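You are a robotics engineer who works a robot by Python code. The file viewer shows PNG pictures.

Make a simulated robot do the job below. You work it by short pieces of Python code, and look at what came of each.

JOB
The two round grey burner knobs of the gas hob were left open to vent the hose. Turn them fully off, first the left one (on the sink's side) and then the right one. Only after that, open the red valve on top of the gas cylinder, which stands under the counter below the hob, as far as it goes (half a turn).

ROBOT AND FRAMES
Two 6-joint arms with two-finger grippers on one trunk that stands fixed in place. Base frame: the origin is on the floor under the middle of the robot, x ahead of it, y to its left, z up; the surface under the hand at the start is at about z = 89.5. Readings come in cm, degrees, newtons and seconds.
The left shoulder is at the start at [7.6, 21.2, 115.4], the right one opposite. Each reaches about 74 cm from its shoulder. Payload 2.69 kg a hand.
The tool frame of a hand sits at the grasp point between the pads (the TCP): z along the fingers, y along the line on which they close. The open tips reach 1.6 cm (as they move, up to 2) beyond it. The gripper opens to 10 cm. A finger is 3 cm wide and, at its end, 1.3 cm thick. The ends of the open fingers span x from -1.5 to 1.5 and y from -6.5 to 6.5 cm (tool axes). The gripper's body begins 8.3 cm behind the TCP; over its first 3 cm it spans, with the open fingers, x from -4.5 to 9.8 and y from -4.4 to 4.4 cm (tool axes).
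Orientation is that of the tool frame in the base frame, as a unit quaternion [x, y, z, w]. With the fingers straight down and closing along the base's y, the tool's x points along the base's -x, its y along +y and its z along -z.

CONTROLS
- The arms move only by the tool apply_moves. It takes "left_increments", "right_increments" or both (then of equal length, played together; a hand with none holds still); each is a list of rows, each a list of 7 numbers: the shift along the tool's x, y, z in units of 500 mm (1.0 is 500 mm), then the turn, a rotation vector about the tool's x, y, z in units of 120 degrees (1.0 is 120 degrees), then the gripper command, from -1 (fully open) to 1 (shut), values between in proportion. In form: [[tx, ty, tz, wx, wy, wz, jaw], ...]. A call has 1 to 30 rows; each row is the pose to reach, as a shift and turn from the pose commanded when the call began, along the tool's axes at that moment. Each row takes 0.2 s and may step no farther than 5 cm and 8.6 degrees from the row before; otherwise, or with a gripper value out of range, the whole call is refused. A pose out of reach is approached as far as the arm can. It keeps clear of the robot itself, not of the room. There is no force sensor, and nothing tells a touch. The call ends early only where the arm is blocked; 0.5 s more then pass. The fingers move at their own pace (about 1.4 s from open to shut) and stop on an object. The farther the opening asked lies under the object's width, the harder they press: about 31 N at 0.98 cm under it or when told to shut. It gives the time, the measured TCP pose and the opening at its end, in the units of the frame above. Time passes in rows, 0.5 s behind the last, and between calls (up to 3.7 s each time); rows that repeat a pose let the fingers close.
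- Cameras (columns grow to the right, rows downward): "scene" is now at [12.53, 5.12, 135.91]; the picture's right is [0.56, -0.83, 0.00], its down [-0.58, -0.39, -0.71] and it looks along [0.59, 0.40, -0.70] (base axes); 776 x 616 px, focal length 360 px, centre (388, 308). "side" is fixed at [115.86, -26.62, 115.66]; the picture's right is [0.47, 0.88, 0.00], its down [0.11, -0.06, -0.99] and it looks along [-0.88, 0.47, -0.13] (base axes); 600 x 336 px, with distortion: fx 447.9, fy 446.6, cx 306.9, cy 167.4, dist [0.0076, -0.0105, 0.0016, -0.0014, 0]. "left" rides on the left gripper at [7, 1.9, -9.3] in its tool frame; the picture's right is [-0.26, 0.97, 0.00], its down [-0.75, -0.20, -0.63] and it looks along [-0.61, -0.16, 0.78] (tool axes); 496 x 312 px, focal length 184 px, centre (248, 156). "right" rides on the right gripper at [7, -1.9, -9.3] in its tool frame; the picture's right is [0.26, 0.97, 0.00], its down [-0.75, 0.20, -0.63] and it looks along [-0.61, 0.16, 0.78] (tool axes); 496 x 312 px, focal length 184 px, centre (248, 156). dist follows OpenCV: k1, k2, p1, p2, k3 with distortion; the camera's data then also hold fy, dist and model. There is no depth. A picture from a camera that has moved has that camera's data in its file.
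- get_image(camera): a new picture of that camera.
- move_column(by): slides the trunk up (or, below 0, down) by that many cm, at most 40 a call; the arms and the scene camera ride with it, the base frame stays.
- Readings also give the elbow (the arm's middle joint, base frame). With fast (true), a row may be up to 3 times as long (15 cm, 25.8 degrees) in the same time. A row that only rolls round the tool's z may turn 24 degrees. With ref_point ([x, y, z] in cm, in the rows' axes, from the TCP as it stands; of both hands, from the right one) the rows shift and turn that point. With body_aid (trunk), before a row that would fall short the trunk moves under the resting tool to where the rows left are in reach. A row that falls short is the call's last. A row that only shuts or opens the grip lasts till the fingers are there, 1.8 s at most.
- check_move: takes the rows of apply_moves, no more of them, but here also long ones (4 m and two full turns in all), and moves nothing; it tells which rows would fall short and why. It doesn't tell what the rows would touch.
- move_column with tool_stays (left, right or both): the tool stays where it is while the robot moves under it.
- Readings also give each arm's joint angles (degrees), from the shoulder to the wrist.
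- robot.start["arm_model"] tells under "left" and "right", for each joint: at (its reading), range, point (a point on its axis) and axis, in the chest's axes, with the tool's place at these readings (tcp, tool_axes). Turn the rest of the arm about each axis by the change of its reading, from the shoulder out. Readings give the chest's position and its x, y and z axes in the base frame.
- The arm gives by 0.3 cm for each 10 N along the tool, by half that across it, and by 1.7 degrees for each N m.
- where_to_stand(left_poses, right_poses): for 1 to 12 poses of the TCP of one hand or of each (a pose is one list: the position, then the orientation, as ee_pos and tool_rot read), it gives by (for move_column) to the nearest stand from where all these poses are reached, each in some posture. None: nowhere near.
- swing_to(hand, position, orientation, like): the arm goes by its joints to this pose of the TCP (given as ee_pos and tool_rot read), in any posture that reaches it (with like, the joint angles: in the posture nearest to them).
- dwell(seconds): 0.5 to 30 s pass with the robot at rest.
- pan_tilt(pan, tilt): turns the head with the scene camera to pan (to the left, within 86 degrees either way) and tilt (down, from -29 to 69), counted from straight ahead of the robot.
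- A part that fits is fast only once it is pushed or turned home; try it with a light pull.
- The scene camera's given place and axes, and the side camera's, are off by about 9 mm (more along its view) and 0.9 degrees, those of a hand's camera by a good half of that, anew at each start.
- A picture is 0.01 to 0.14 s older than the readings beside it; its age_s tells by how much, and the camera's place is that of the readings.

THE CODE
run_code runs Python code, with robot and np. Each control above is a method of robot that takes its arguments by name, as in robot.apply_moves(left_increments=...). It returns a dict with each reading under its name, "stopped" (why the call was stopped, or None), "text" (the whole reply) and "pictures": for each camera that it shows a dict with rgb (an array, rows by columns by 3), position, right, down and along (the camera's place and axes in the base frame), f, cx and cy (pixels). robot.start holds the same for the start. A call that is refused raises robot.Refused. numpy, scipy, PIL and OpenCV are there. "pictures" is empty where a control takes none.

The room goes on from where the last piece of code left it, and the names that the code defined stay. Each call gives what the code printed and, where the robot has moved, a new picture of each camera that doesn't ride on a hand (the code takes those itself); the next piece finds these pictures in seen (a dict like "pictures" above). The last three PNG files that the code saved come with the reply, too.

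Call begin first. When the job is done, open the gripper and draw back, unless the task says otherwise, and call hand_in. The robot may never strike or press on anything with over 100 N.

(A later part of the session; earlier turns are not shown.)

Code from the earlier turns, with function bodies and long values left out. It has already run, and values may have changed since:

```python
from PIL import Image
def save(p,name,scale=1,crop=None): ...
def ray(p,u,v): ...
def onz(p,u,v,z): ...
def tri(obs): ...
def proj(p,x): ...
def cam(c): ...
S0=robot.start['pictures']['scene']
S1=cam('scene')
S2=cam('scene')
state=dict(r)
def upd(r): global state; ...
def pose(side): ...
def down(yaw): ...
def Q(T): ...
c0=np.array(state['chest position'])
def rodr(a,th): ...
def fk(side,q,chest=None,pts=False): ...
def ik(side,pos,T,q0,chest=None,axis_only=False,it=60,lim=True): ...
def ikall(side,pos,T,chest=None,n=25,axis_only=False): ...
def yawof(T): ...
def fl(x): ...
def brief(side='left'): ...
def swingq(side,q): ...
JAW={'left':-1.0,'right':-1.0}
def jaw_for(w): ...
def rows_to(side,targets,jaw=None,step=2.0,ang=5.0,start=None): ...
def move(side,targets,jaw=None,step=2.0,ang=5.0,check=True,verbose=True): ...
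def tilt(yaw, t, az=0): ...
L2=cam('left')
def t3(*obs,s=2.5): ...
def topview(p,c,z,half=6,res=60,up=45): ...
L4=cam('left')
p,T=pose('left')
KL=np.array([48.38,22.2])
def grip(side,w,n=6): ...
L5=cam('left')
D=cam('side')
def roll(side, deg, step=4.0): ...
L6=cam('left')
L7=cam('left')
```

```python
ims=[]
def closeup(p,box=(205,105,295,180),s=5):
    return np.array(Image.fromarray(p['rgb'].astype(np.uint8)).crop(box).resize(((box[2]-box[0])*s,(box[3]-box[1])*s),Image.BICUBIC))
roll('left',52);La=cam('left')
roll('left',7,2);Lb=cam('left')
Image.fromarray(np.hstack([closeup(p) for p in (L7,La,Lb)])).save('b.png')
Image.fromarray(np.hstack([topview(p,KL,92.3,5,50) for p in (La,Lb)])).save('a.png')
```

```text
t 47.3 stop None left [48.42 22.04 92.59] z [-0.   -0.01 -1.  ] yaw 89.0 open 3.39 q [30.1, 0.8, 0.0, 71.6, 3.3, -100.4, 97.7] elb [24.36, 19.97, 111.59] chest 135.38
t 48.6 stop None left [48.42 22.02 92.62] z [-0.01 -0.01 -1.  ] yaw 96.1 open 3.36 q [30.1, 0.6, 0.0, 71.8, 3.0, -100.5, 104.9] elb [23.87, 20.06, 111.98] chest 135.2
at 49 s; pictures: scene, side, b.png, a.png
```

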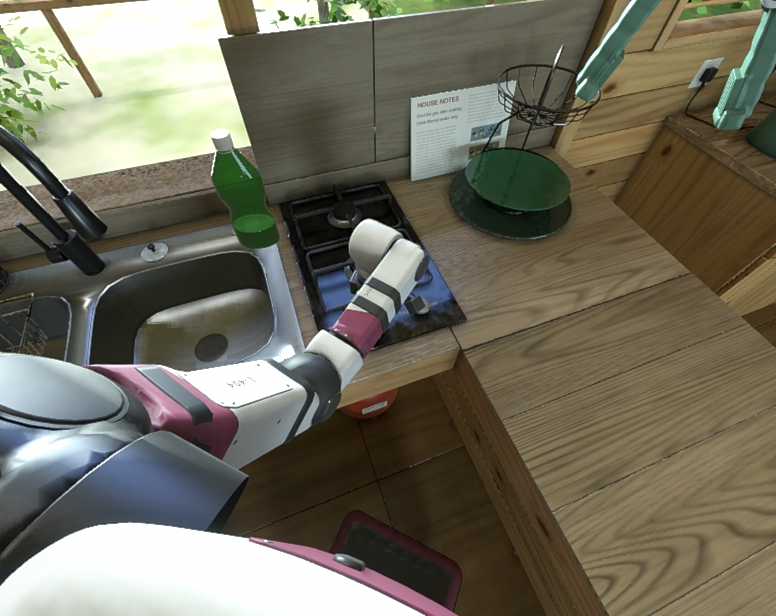

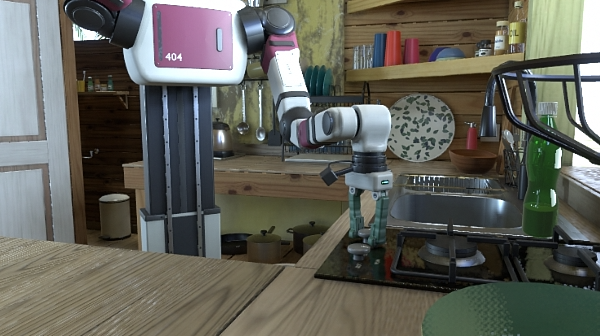

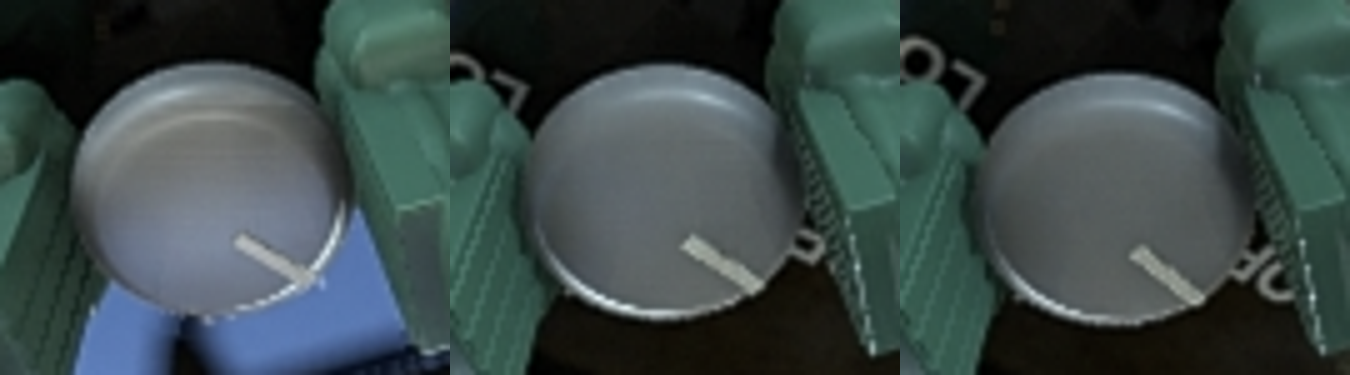

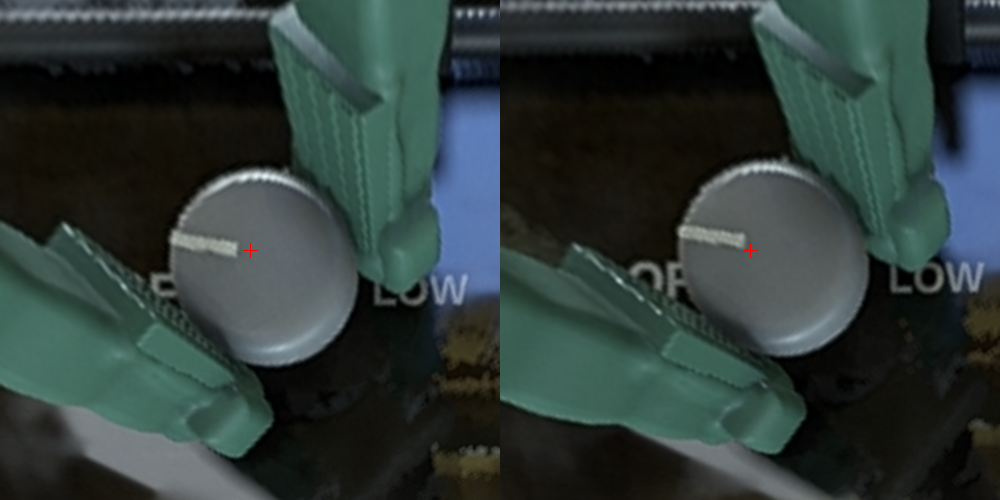

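```python
grip('left',2.7,3);Lc=cam('left')
roll('left',8,2);Ld=cam('left')
Image.fromarray(np.hstack([closeup(p) for p in (Lb,Lc,Ld)])).save('b.png')
Image.fromarray(np.hstack([topview(p,KL,92.3,5,50) for p in (Lc,Ld)])).save('a.png')
```

```text
t 49.7 stop None left [48.43 22.03 92.62] z [-0.01 -0.01 -1.  ] yaw 96.3 open 3.36 q [30.1, 0.7, 0.0, 71.8, 3.2, -100.6, 104.9] elb [24.57, 20.04, 111.53] chest 135.2
t 50.8 stop None left [48.45 22.07 92.61] z [-0.01 -0.   -1.  ] yaw 102.9 open 3.36 q [30.3, 0.7, 0.0, 71.3, 3.2, -100.5, 111.8] elb [24.4, 19.63, 111.76] chest 135.2
at 51 s; pictures: scene, side, b.png, a.png
```

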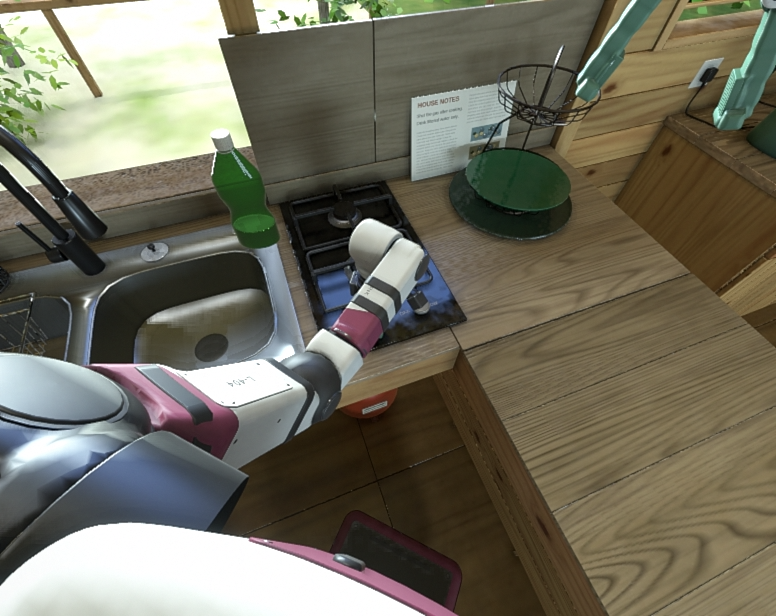

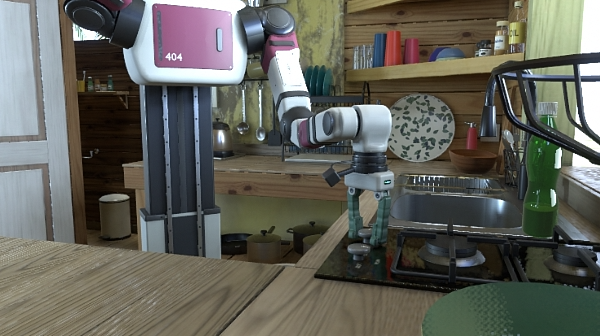

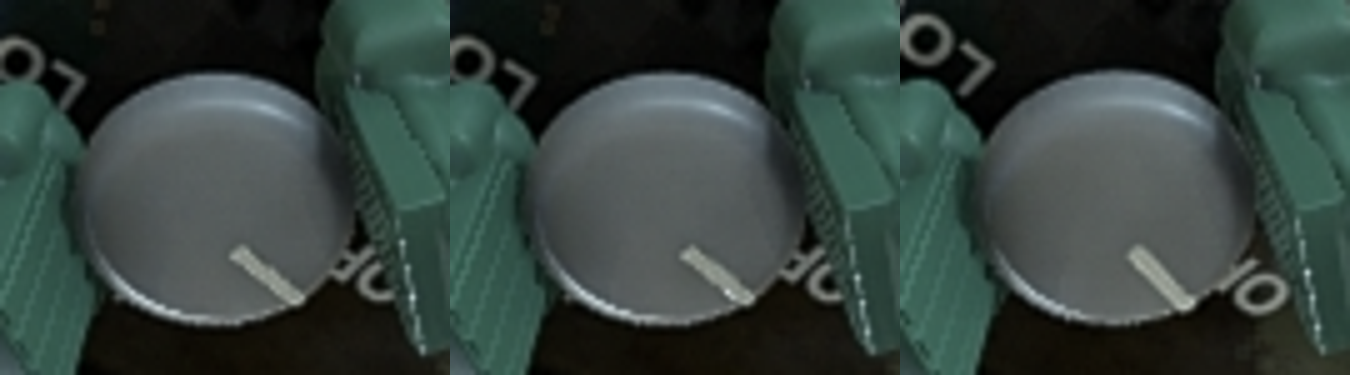

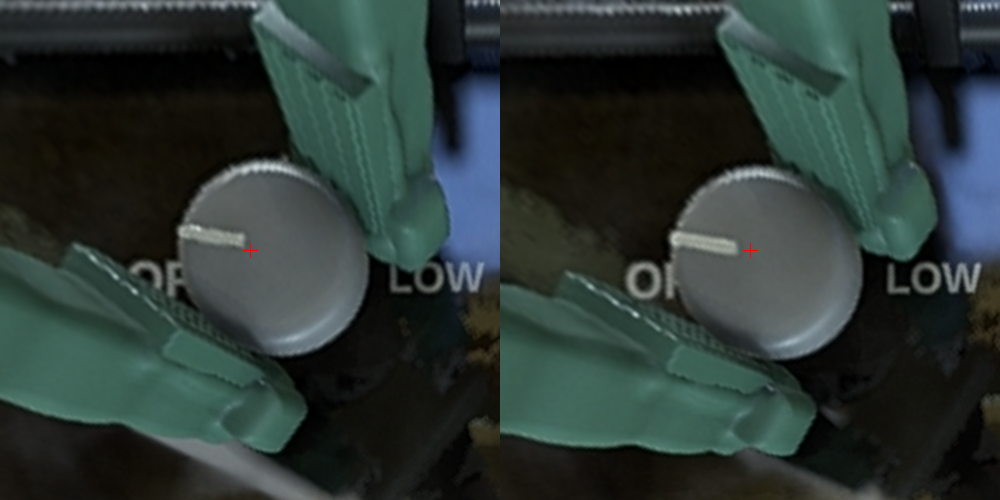

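```python
grip('left',6,5)
r=move('left',[([*KL,97.5],down(100))],step=1)
L8=cam('left');save(L8,'l.png',2.5)
r=move('left',[([*KL,97.5],down(45))],ang=8)
L9=cam('left');save(L9,'l9.png',2.5)
Image.fromarray(np.vstack([np.hstack([topview(p,KL,z,5,45) for p in (L2,L8,L9)]) for z in (92.6,89.9)])).save('a.png')
```

```text
t 52.5 stop None left [48.37 22.12 92.62] z [-0.01 -0.01 -1.  ] yaw 104.1 open 6.03 q [30.3, 0.8, 0.0, 71.5, 3.2, -100.7, 112.8] elb [24.08, 19.95, 111.44] chest 135.25
check: every row is in reach
t 53.8 stop None left [48.35 22.23 97.49] z [ 0.01 -0.   -1.  ] yaw 100.0 open 6.03 q [31.2, 1.4, 0.0, 81.7, 3.7, -110.9, 109.5] elb [24.76, 20.43, 112.05] chest 135.25
check: every row is in reach
t 55.6 stop None left [48.4  22.24 97.55] z [-0.  0. -1.] yaw 45.2 open 6.03 q [31.6, 1.4, 0.0, 81.3, 3.9, -111.5, 54.7] elb [24.65, 20.16, 112.18] chest 135.25
at 56 s; pictures: scene, side, l.png, l9.png, a.png
```

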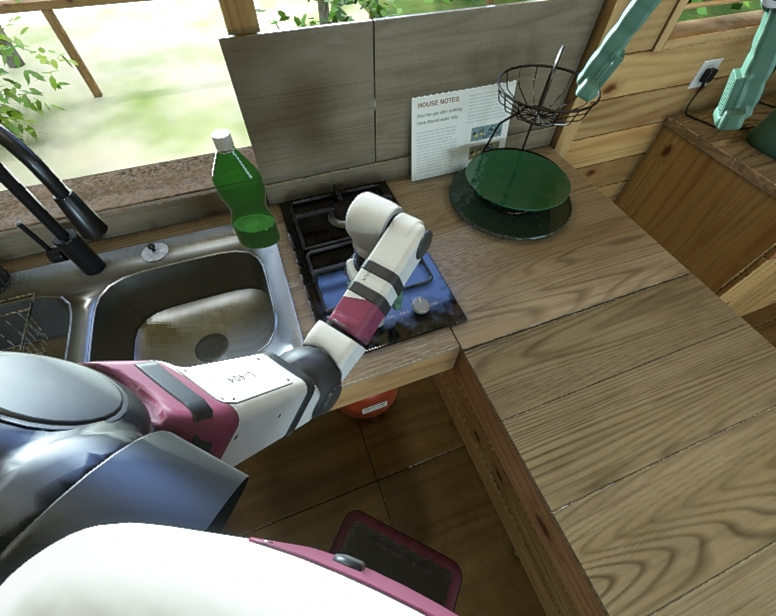

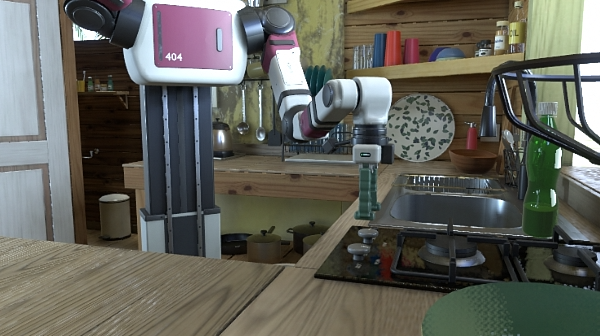

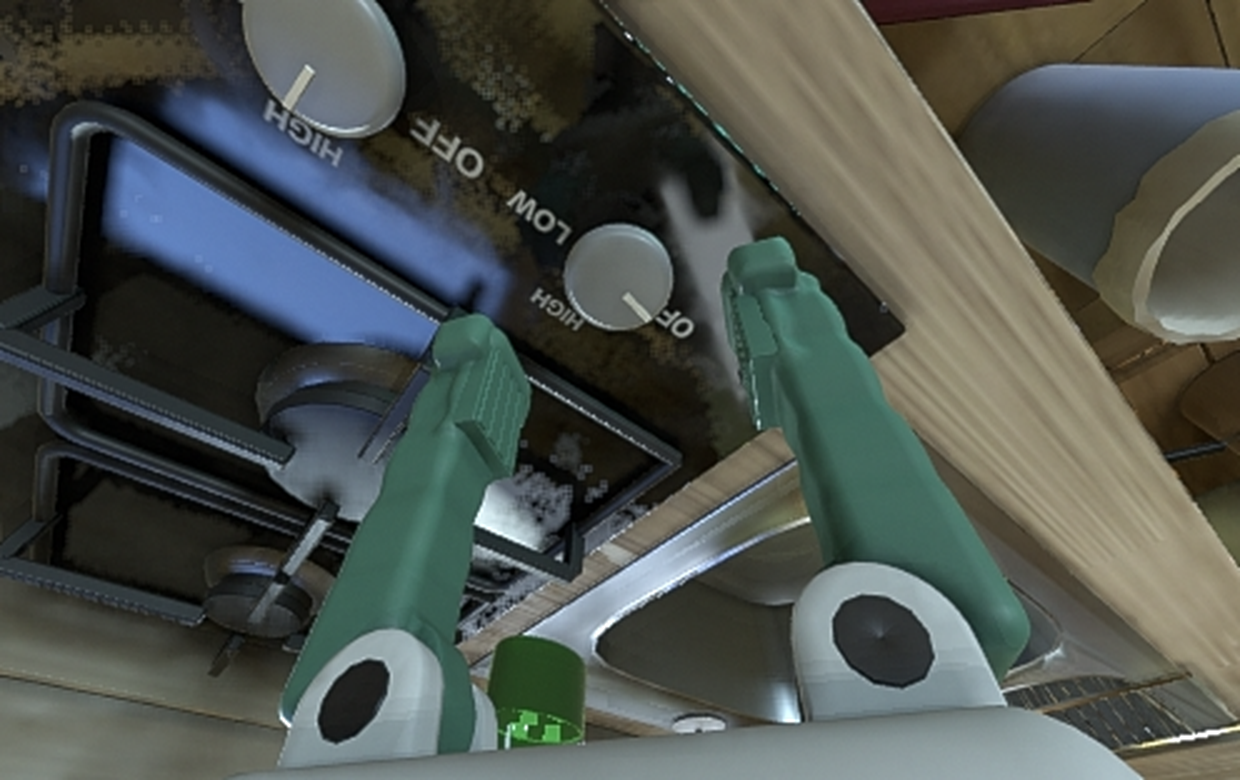

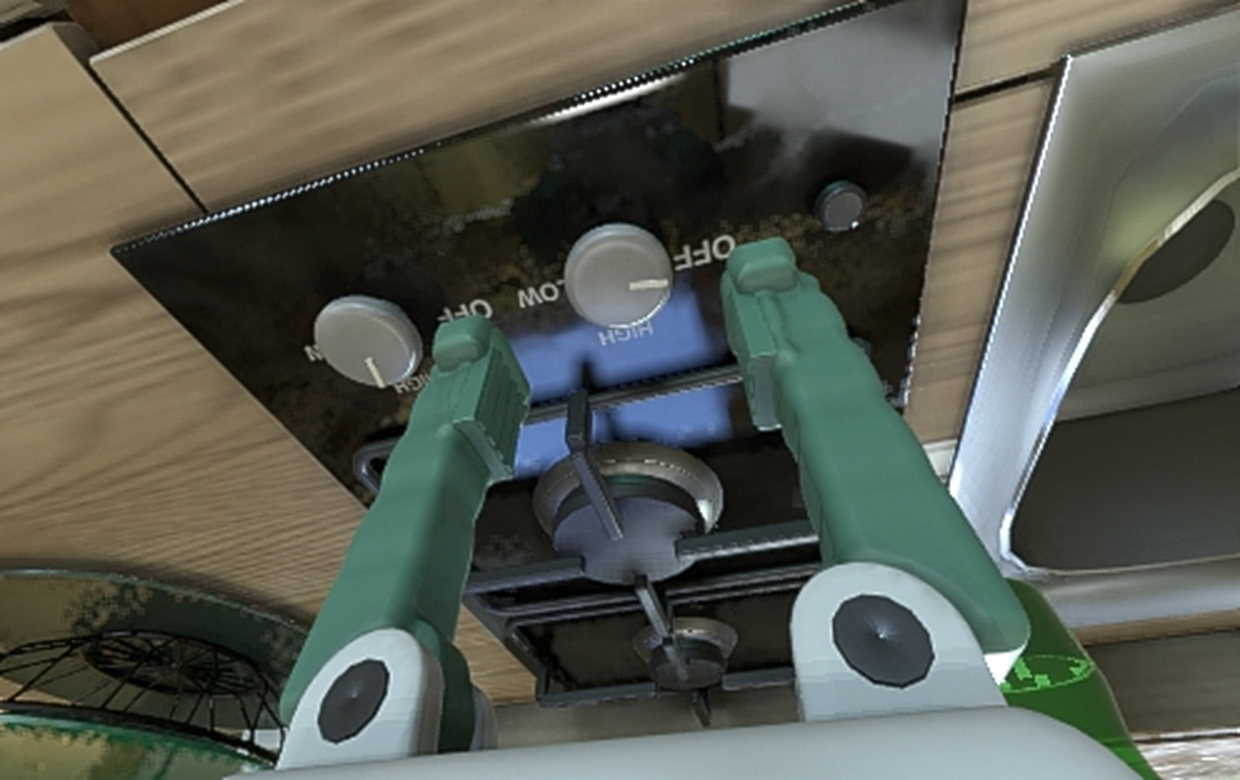

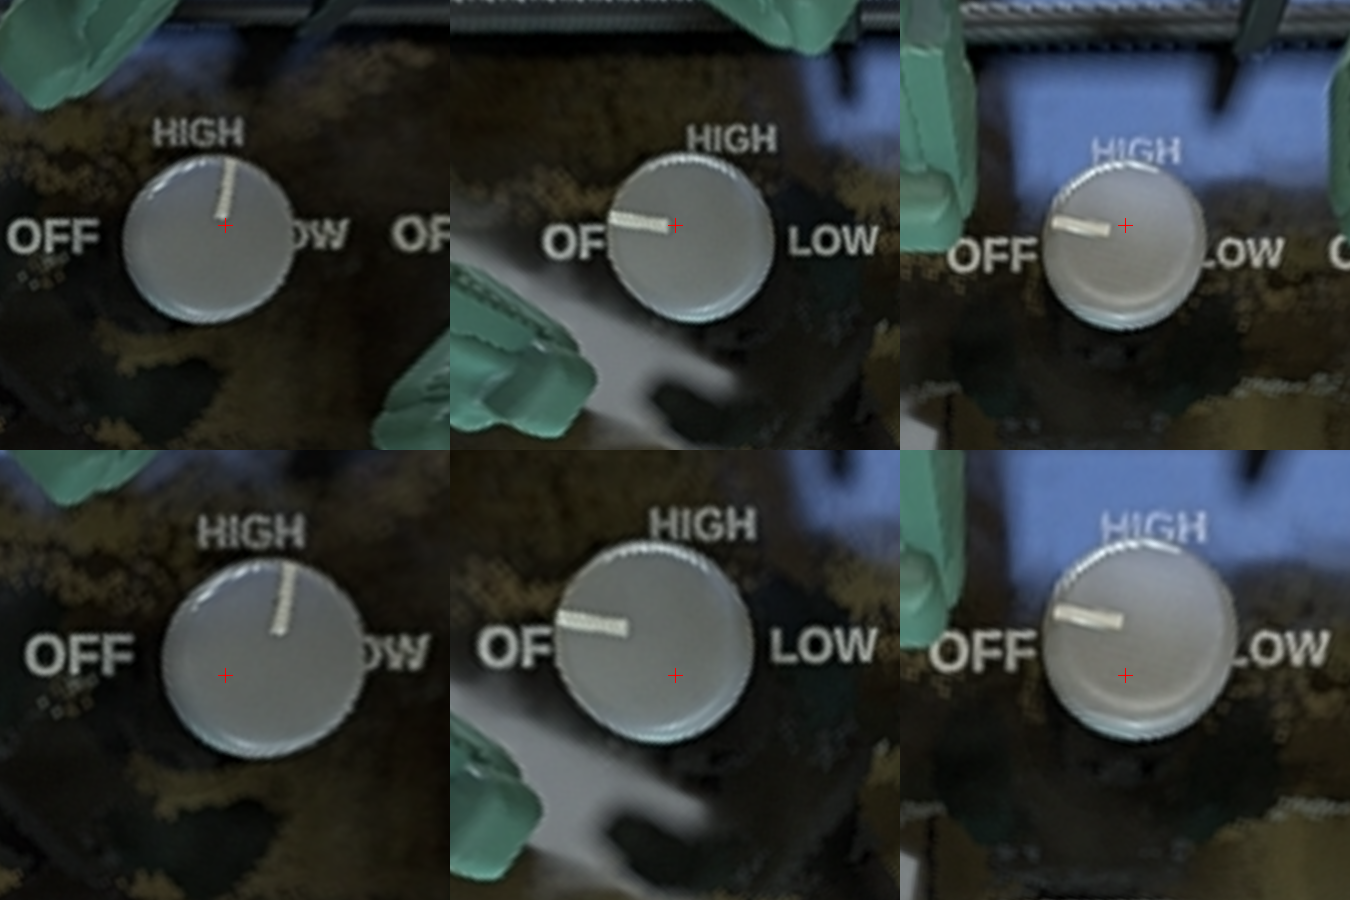

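```python
KR=np.array([55.7,14.95])
c=move('left',[([*KR,97.5],down(45)),([*KR,92.6],down(0)),([*KR,92.6],down(100))],ang=8,check='only')
r=move('left',[([*KR,97.5],down(97))],ang=8,step=1.2)
M1=cam('left')
r=move('left',[([*KR,97.5],down(-3))],ang=8)
M2=cam('left');save(M2,'l.png',2.5)
Image.fromarray(np.vstack([np.hstack([topview(p,k,z,5,45) for p,k in ((M1,KR),(M2,KR),(L8,KL))]) for z in (91.7,89.9)])).save('a.png')
```

```text
check: every row is in reach
check: every row is in reach
t 57.9 stop None left [55.83 14.76 97.49] z [-0.01  0.01 -1.  ] yaw 97.3 open 6.03 q [52.0, -3.2, 0.0, 44.9, 3.9, -94.3, 113.5] elb [31.48, 15.9, 118.91] chest 135.25
check: every row is in reach
t 60.8 stop None left [55.51 14.93 97.54] z [ 0.01 -0.01 -1.  ] yaw -3.7 open 6.03 q [50.4, -3.1, 0.0, 47.8, 4.1, -94.8, 12.3] elb [30.99, 16.06, 118.63] chest 135.25
at 61 s; pictures: scene, side, l.png, a.png
```

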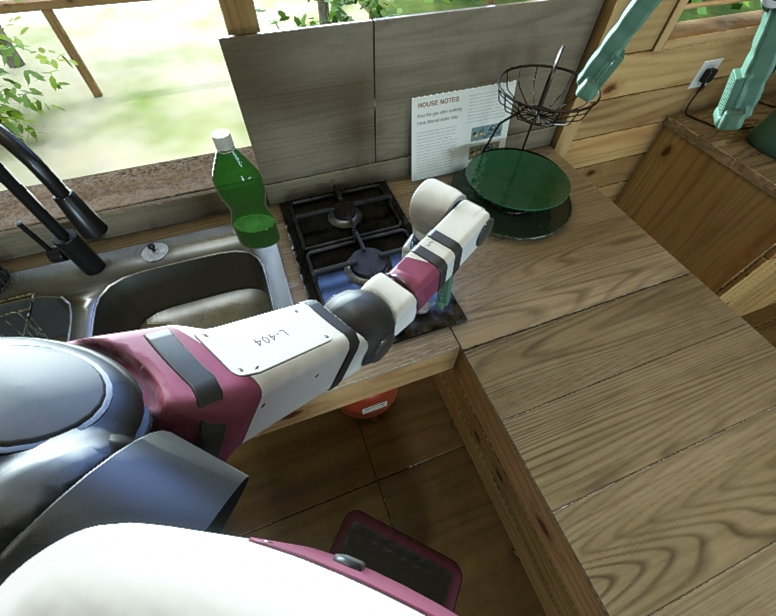

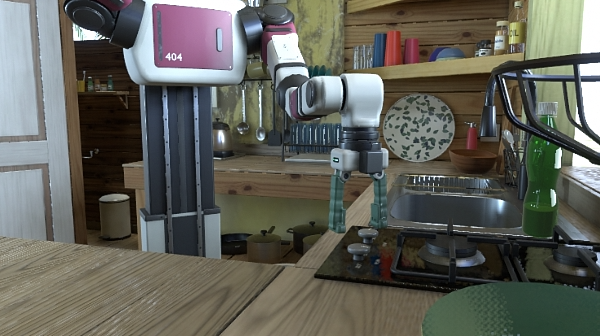

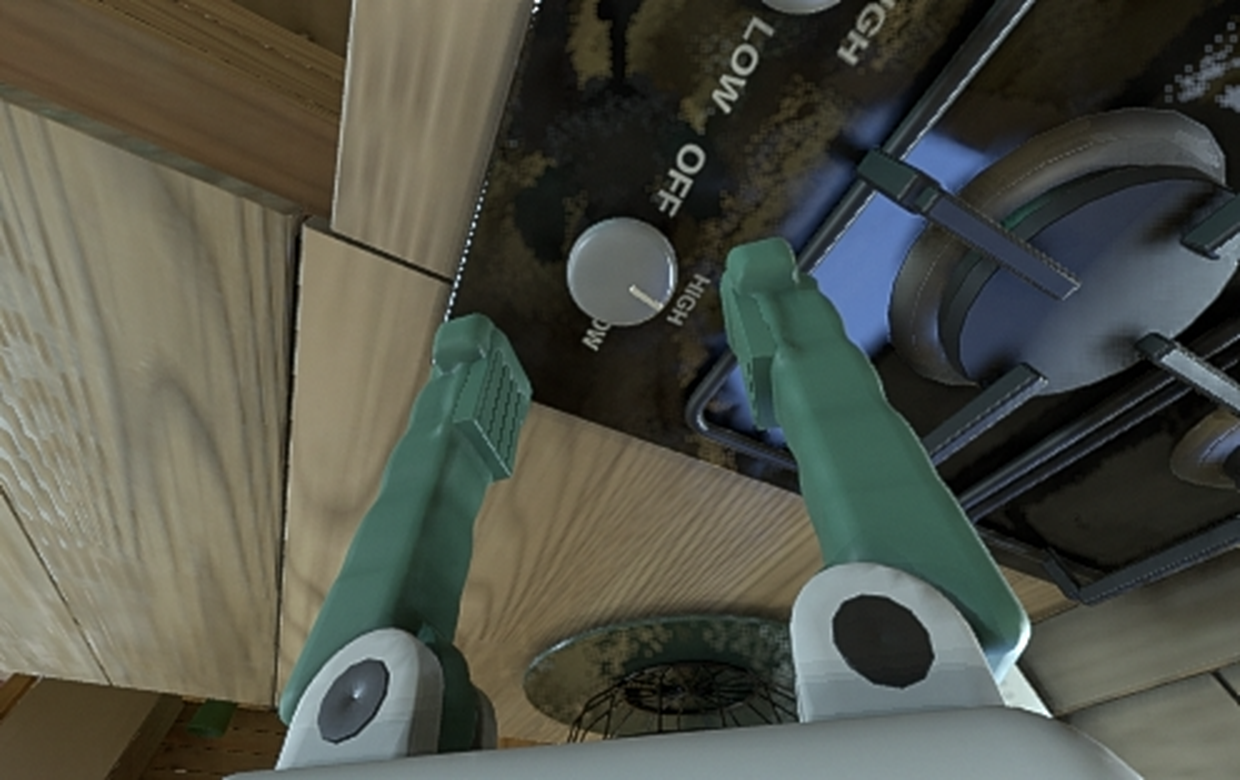

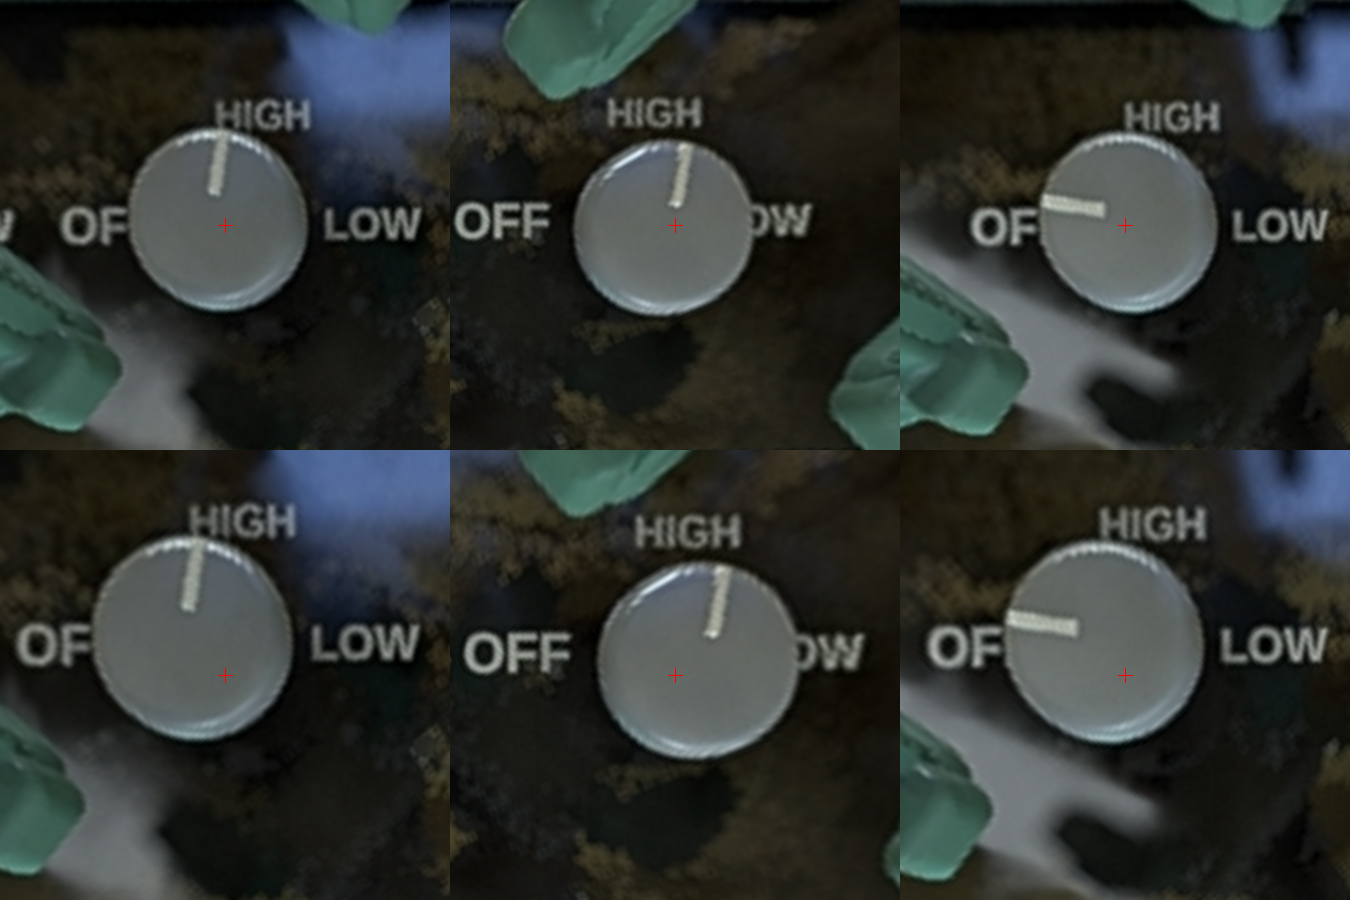

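```python
KR=np.array([55.56,15.1])
r=move('left',[([*KR,95.0],down(0))],step=0.8)
r=move('left',[([*KR,92.65],down(0))],step=0.5)
grip('left',4.3,4)
M3=cam('left');save(M3,'l.png',2.5)
D=cam('side');save(D,'d.png',7,(310,190,420,290))
```

```text
check: every row is in reach
t 61.8 stop None left [55.67 15.25 94.94] z [-0. -0. -1.] yaw 0.3 open 6.03 q [51.9, -2.9, 0.0, 38.7, 4.3, -87.7, 15.8] elb [31.32, 15.76, 119.03] chest 135.25
check: every row is in reach
t 63.3 stop None left [55.48 15.13 92.59] z [-0. -0. -1.] yaw 0.3 open 6.03 q [54.8, -3.0, 0.0, 27.2, 5.0, -78.9, 15.8] elb [32.38, 15.52, 120.29] chest 135.25
t 64.6 stop None left [55.43 15.08 92.62] z [-0.  0. -1.] yaw -0.2 open 4.3 q [54.6, -3.1, 0.0, 27.7, 5.0, -79.3, 15.3] elb [32.03, 15.48, 120.25] chest 135.25
at 65 s; pictures: scene, side, l.png, d.png
```

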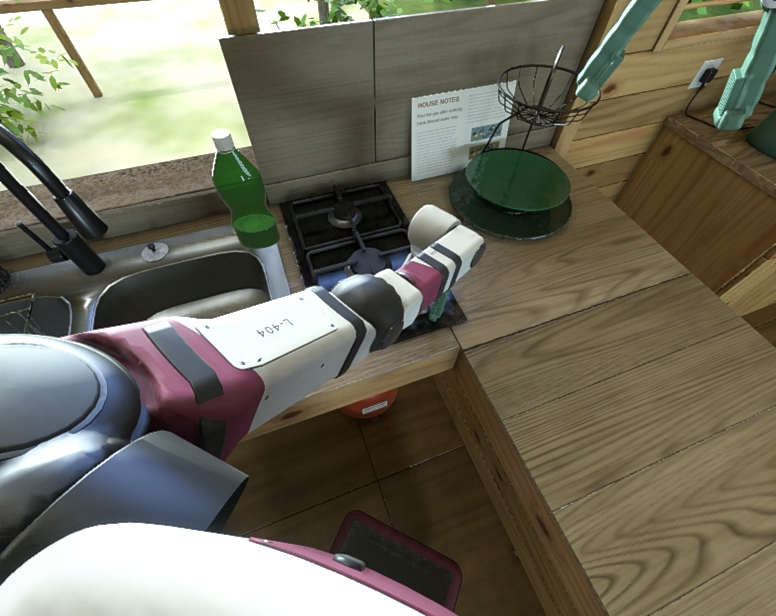

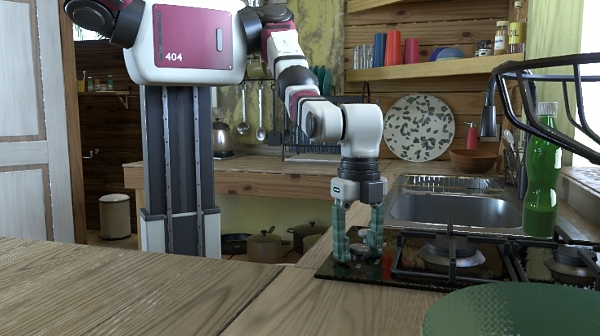

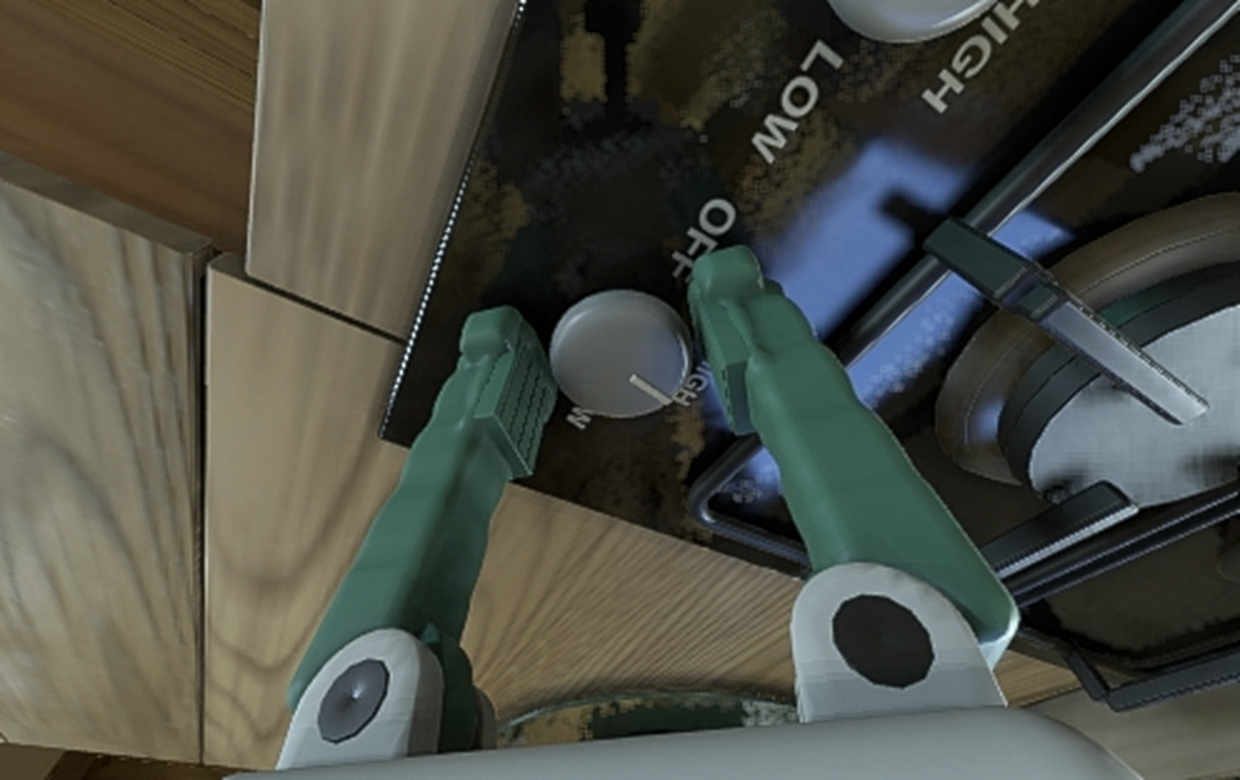

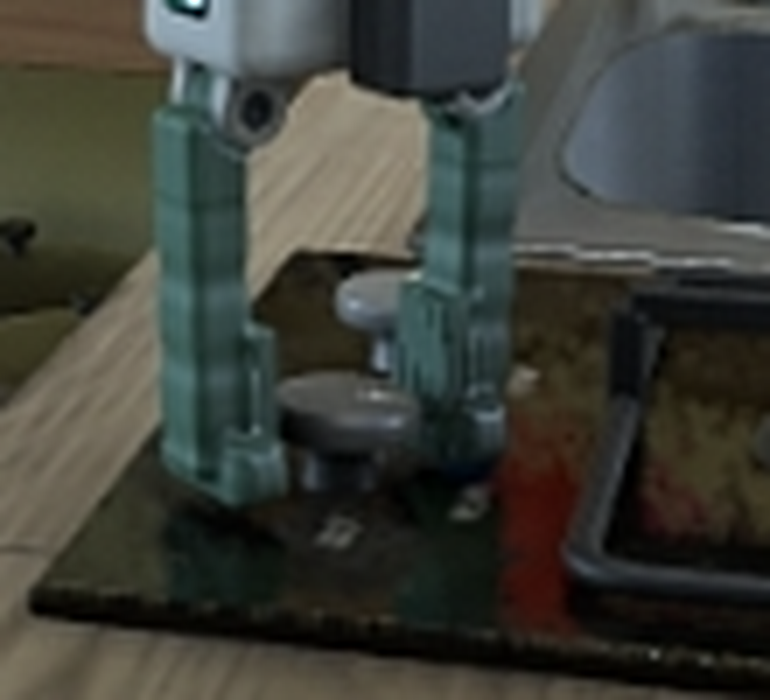

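```python
grip('left',3.0,5);M4=cam('left')
roll('left',88);M5=cam('left')
roll('left',6,2);M6=cam('left')
roll('left',5,2);M7=cam('left')
Image.fromarray(np.hstack([closeup(p,s=4) for p in (M4,M5,M6,M7)])).save('b.png')
Image.fromarray(np.hstack([topview(p,KR,92.3,4,45) for p in (M4,M5,M6,M7)])).save('a.png')
```

```text
t 66.4 stop None left [55.39 15.28 92.64] z [ 0.01  0.   -1.  ] yaw -0.2 open 3.43 q [53.7, -3.3, 0.0, 29.3, 4.2, -79.7, 15.5] elb [31.87, 15.36, 120.02] chest 135.25
t 71.2 stop None left [55.72 15.17 92.65] z [-0.  0. -1.] yaw 88.2 open 3.43 q [55.3, -3.1, 0.0, 26.1, 5.1, -78.4, 103.6] elb [32.22, 15.49, 120.65] chest 135.25
t 72.3 stop None left [55.73 15.2  92.65] z [-0.    0.01 -1.  ] yaw 93.9 open 3.37 q [54.9, -3.1, 0.0, 26.8, 4.9, -78.7, 109.4] elb [32.12, 15.47, 120.76] chest 135.25
t 73.9 stop None left [55.73 15.18 92.65] z [-0.01  0.01 -1.  ] yaw 98.6 open 3.37 q [54.8, -3.1, 0.0, 27.2, 4.8, -79.1, 114.2] elb [31.83, 15.45, 120.32] chest 135.28
at 74 s; pictures: scene, side, b.png, a.png
```

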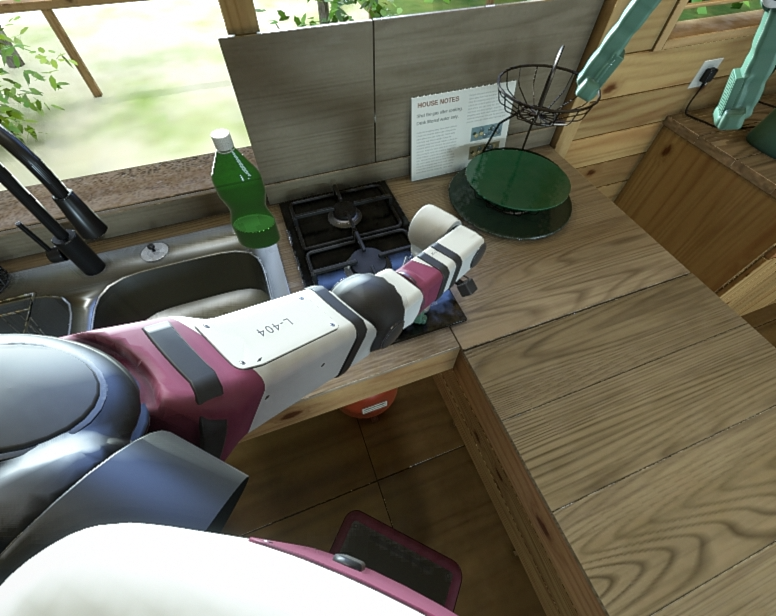

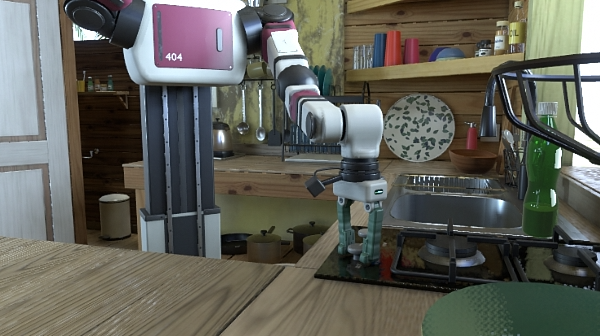

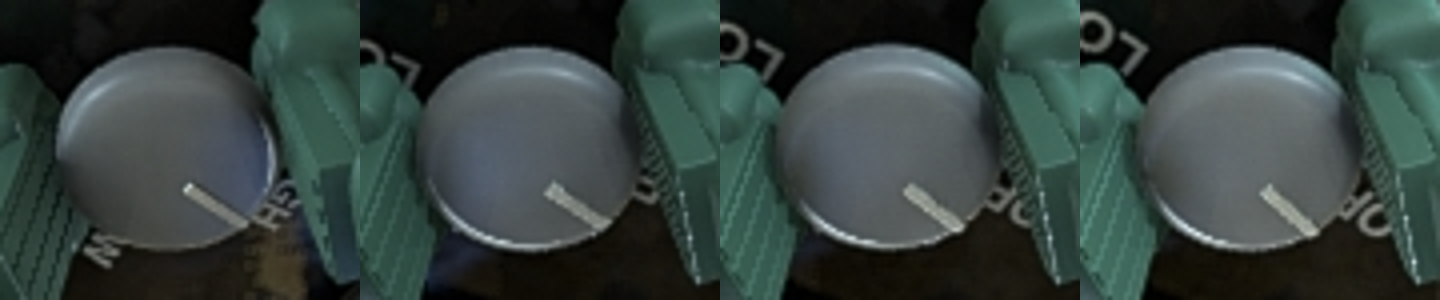

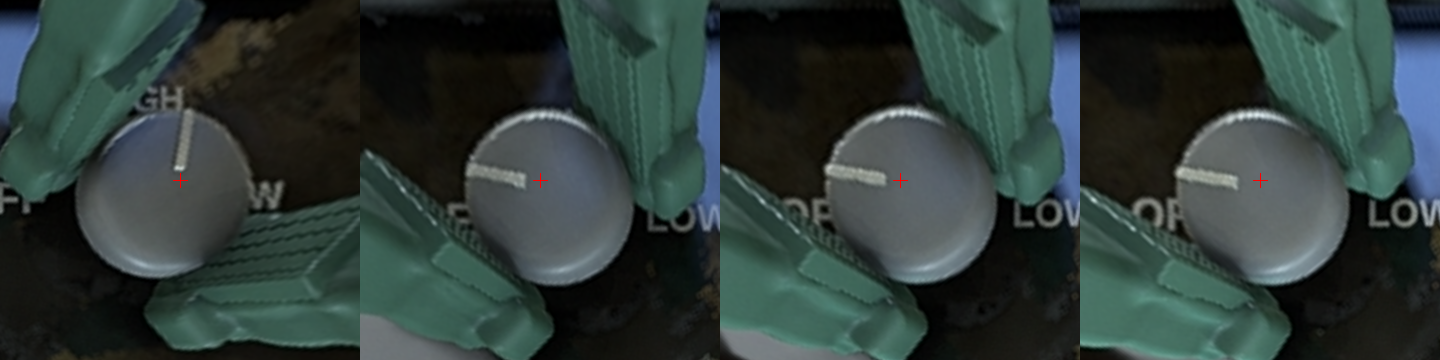

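```python
grip('left',6,5)
r=move('left',[([*KR,98.5],down(97))],step=1)
M8=cam('left')
r=move('left',[([53,18,103],tilt(45,10))],ang=6)
M9=cam('left');save(M9,'l.png',2.5)
Image.fromarray(np.vstack([np.hstack([topview(p,k,z,5,45) for p,k in ((M9,KL),(M9,KR),(M8,KR))]) for z in (92.5,89.9)])).save('a.png')
```

```text
t 76.3 stop None left [55.72 15.15 92.67] z [-0.01  0.   -1.  ] yaw 99.1 open 6.02 q [55.3, -3.1, 0.0, 26.3, 5.0, -78.6, 114.7] elb [32.36, 15.2, 120.52] chest 135.24
check: every row is in reach
t 77.9 stop None left [55.36 15.   98.51] z [ 0.01  0.   -1.  ] yaw 96.8 open 6.02 q [49.6, -3.4, 0.0, 51.8, 3.1, -98.1, 112.8] elb [30.83, 15.85, 118.39] chest 135.24
check: every row is in reach
t 80.1 stop None left [ 52.88  18.06 102.93] z [ 0.17 -0.   -0.99] yaw 45.6 open 6.02 q [37.8, -3.1, 0.0, 83.1, -1.2, -109.5, 57.0] elb [26.7, 17.43, 114.17] chest 135.24
at 80 s; pictures: scene, side, l.png, a.png
```

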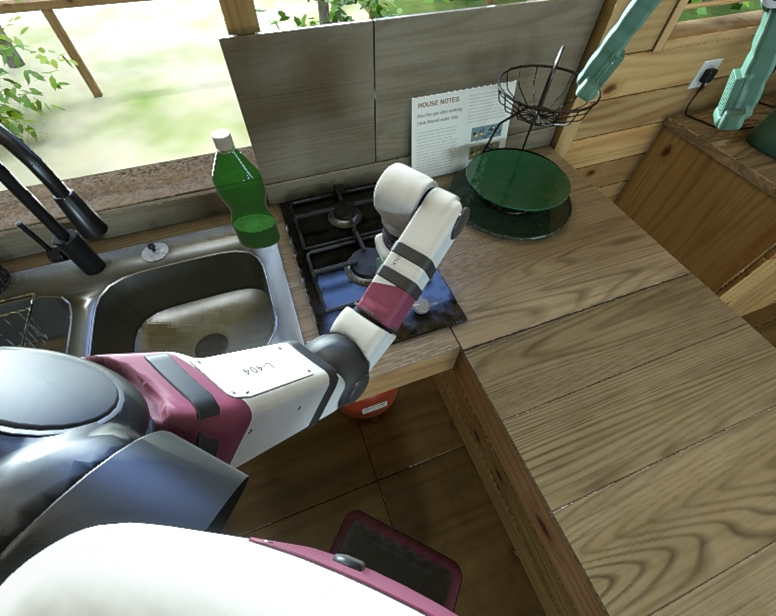

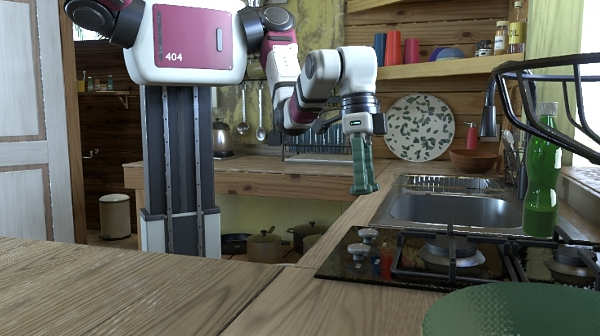

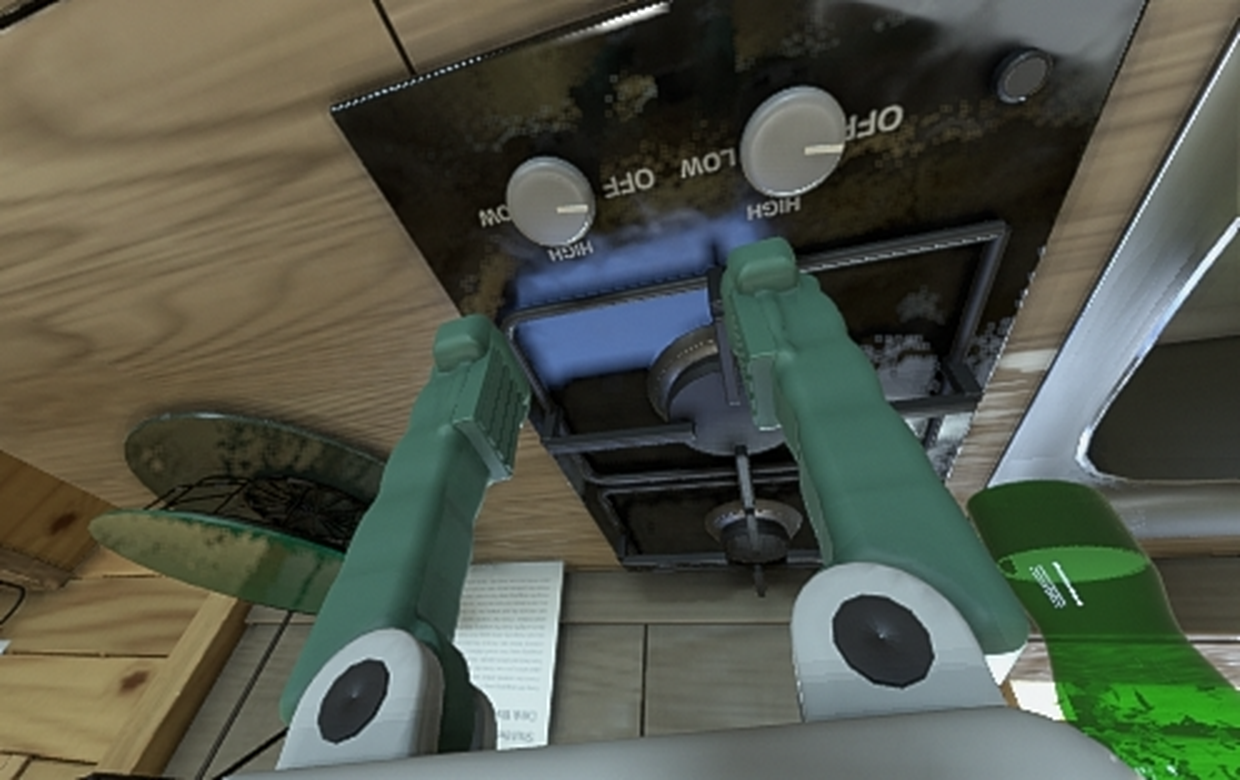

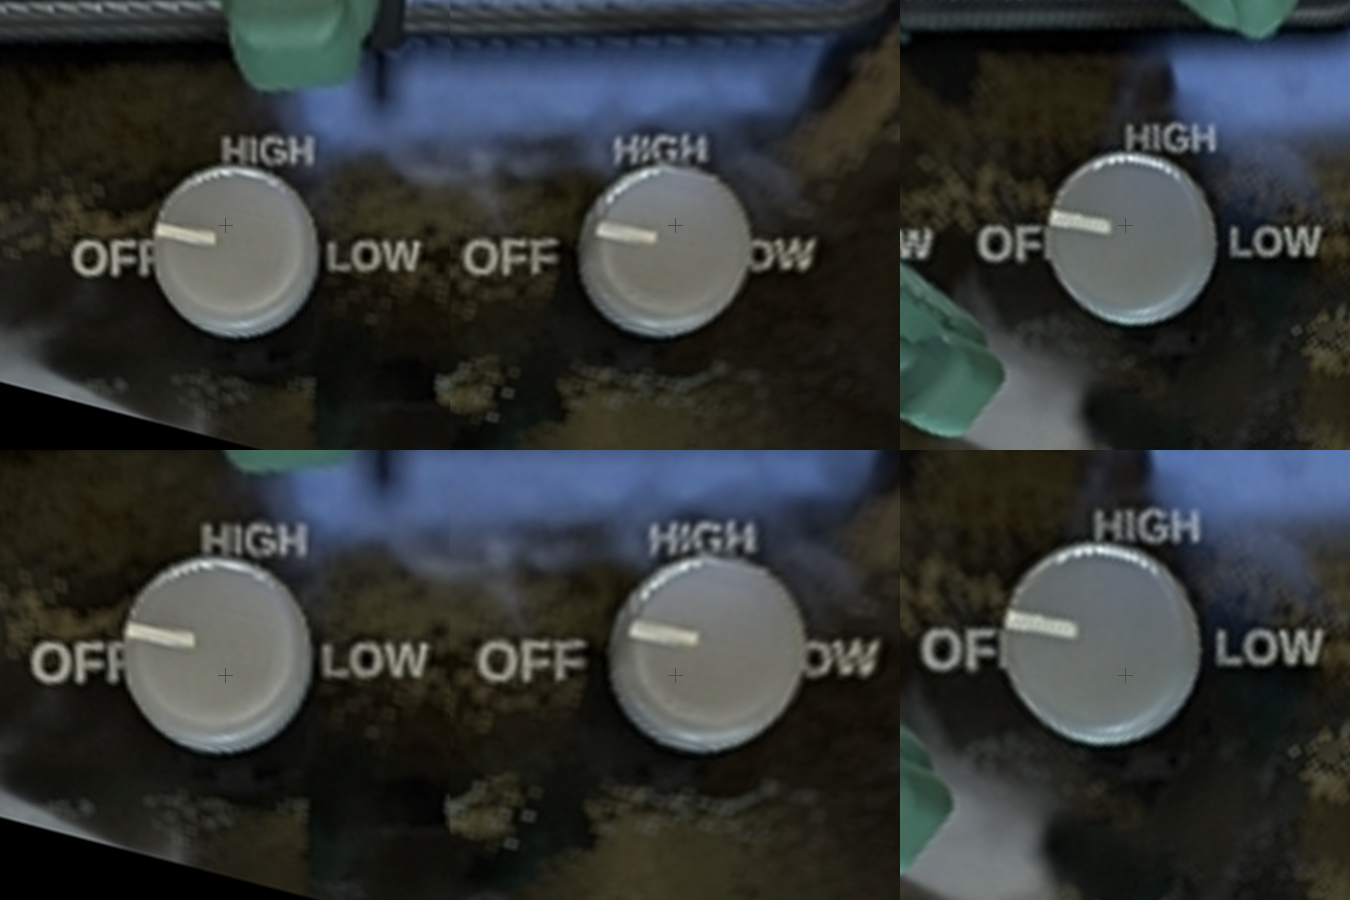

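```python
N=np.array([1,1,0])/2**.5;Mv=np.array([1,-1,0])/2**.5
def onplane(p,u,v,nrm,c):
    o,d=ray(p,u,v);return o+d*(c-o@nrm)/(d@nrm)
for p,uv in((S0,(515,413)),(S0,(300,457)),(S1,(233/1.3,492/1.3)),(S2,(262/1.3,367/1.3)),(S2,(880/1.3,745/1.3))):
    print('apron low',onplane(p,*uv,N,39.6))
# bin rim outline, guesses at heights
for z in (30,40,50,60):
    print(z,[onz(S2,u/1.3,v/1.3,z)[:2].round(0).tolist() for u,v in((250,560),(335,620),(110,700),(170,590))], [onz(L8,u/2.5,v/2.5,z)[:2].round(0).tolist() for u,v in((1095,270),(1160,340),(1238,112))])
print('bin base',[onz(L8,u/2.5,v/2.5,0)[:2].round(0).tolist() for u,v in((962,140),(1030,67))])
# arm collision spheres
def spheres(side,q,chest=None):
    p,T,P,A,Rs=fk(side,q,chest,True);out=[]
    out.append((P[1],8.5,'shoulder'))
    for s in np.linspace(0.2,1,7): out.append((P[1]+(P[3]-P[1])*s,7.0 if s<0.7 else 6.0,'upper'))
    a=A[4]; w=P[4]+a*((P[5]-P[4])@a)
    for s in np.linspace(0,1,6): out.append((P[4]+(w-P[4])*s,5.0,'fore'))
    out.append(((P[3]+P[4])/2,5.5,'fore'))
    out.append((P[5],5.5,'wrist'))
    for z in(-16,-13,-10.5): out.append((p+T@[0,0,z],5.3,'hand'))
    out.append((p+T@[7.5,1.9 if side=='left' else -1.9,-10.5],3.5,'cam'))
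    w=state[side+'_opening']/2+0.7
    for z in(-6,-3,0.3):
        for sg in(-1,1): out.append((p+T@[0,sg*w,z],1.8,'finger'))
    return out
def dbox(c,lo,hi):
    d=np.maximum(np.maximum(np.array(lo)-c,c-np.array(hi)),0);return np.linalg.norm(d)
OBS={'front':([39.5,-200,79.5],[110,40,90]),'hob':([42,0,89],[100,36,95]),'right':([-40,32.6,0],[110,100,89.5]),'sink':([45,-75,70],[95,-2,90]),'left':([-200,-200,0],[110,-74,90])}
CYL={}
def clear(side,q,chest=None,skip=()):
    best=(99,)
    for c,r,nm in spheres(side,q,chest):
        if nm in skip: continue
        u=np.array([c@N,c@Mv,c[2]])
        for k,(lo,hi) in OBS.items():
            d=dbox(u,lo,hi)-r
            if d<best[0]:best=(round(d,1),nm,k)
        for k,(xy,R,h) in CYL.items():
            d=np.hypot(max(0,np.linalg.norm(c[:2]-xy)-R),max(0,c[2]-h))-r
            if d<best[0]:best=(round(d,1),nm,k)
    return best
for qr in([160,10,0,10,0,-90,0],[165,15,0,10,10,-100,10]):
  for dz in(20,-20,-30,-45):
    print(dz,fk('right',qr,c0+[0,0,dz])[0],fk('right',qr,c0+[0,0,dz],True)[2][[3,5]].ravel(),clear('right',qr,c0+[0,0,dz]),clear('right',qr,c0+[0,0,dz],skip=('shoulder',)))
```

```text
apron low [51.33  4.68 78.87]
apron low [25.01 31.   77.22]
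apron low [50.74  5.26 80.8 ]
apron low [-27.12  83.13  77.54]
apron low [45.04 10.96 78.45]
30 [[-44.0, 71.0], [-23.0, 53.0], [-65.0, 45.0], [-61.0, 66.0]] [[-32.0, 57.0], [-53.0, 73.0], [-39.0, 33.0]]
40 [[-39.0, 65.0], [-20.0, 49.0], [-58.0, 42.0], [-54.0, 61.0]] [[-22.0, 51.0], [-40.0, 65.0], [-28.0, 31.0]]
50 [[-35.0, 59.0], [-18.0, 45.0], [-52.0, 38.0], [-48.0, 55.0]] [[-11.0, 46.0], [-27.0, 58.0], [-16.0, 28.0]]
60 [[-30.0, 53.0], [-15.0, 40.0], [-45.0, 35.0], [-42.0, 50.0]] [[-1.0, 40.0], [-13.0, 50.0], [-5.0, 26.0]]
bin base [[-20.0, 41.0], [-28.0, 29.0]]
20 [ 42.02  -4.77 183.66] [ 14.86  -8.42 164.26  21.84  -4.14 187.21] (np.float64(42.5), 'shoulder', 'right') (np.float64(49.1), 'upper', 'right')
-20 [ 42.02  -4.77 143.66] [ 14.86  -8.42 124.26  21.84  -4.14 147.21] (np.float64(7.5), 'shoulder', 'right') (np.float64(12.8), 'upper', 'right')
-30 [ 42.02  -4.77 133.66] [ 14.86  -8.42 114.26  21.84  -4.14 137.21] (np.float64(4.5), 'shoulder', 'right') (np.float64(7.3), 'upper', 'right')
-45 [ 42.02  -4.77 118.66] [ 14.86  -8.42  99.26  21.84  -4.14 122.21] (np.float64(4.5), 'shoulder', 'right') (np.float64(6.6), 'upper', 'right')
20 [ 37.6   -6.43 183.19] [ 12.31 -10.58 165.73  18.14  -8.18 189.39] (np.float64(42.6), 'shoulder', 'right') (np.float64(49.4), 'upper', 'right')
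-20 [ 37.6   -6.43 143.19] [ 12.31 -10.58 125.73  18.14  -8.18 149.39] (np.float64(7.6), 'shoulder', 'right') (np.float64(13.2), 'upper', 'right')
-30 [ 37.6   -6.43 133.19] [ 12.31 -10.58 115.73  18.14  -8.18 139.39] (np.float64(4.6), 'shoulder', 'right') (np.float64(7.6), 'upper', 'right')
-45 [ 37.6   -6.43 118.19] [ 12.31 -10.58 100.73  18.14  -8.18 124.39] (np.float64(4.6), 'shoulder', 'right') (np.float64(6.8), 'upper', 'right')
at 80 s; pictures: none, as the robot has not moved
```

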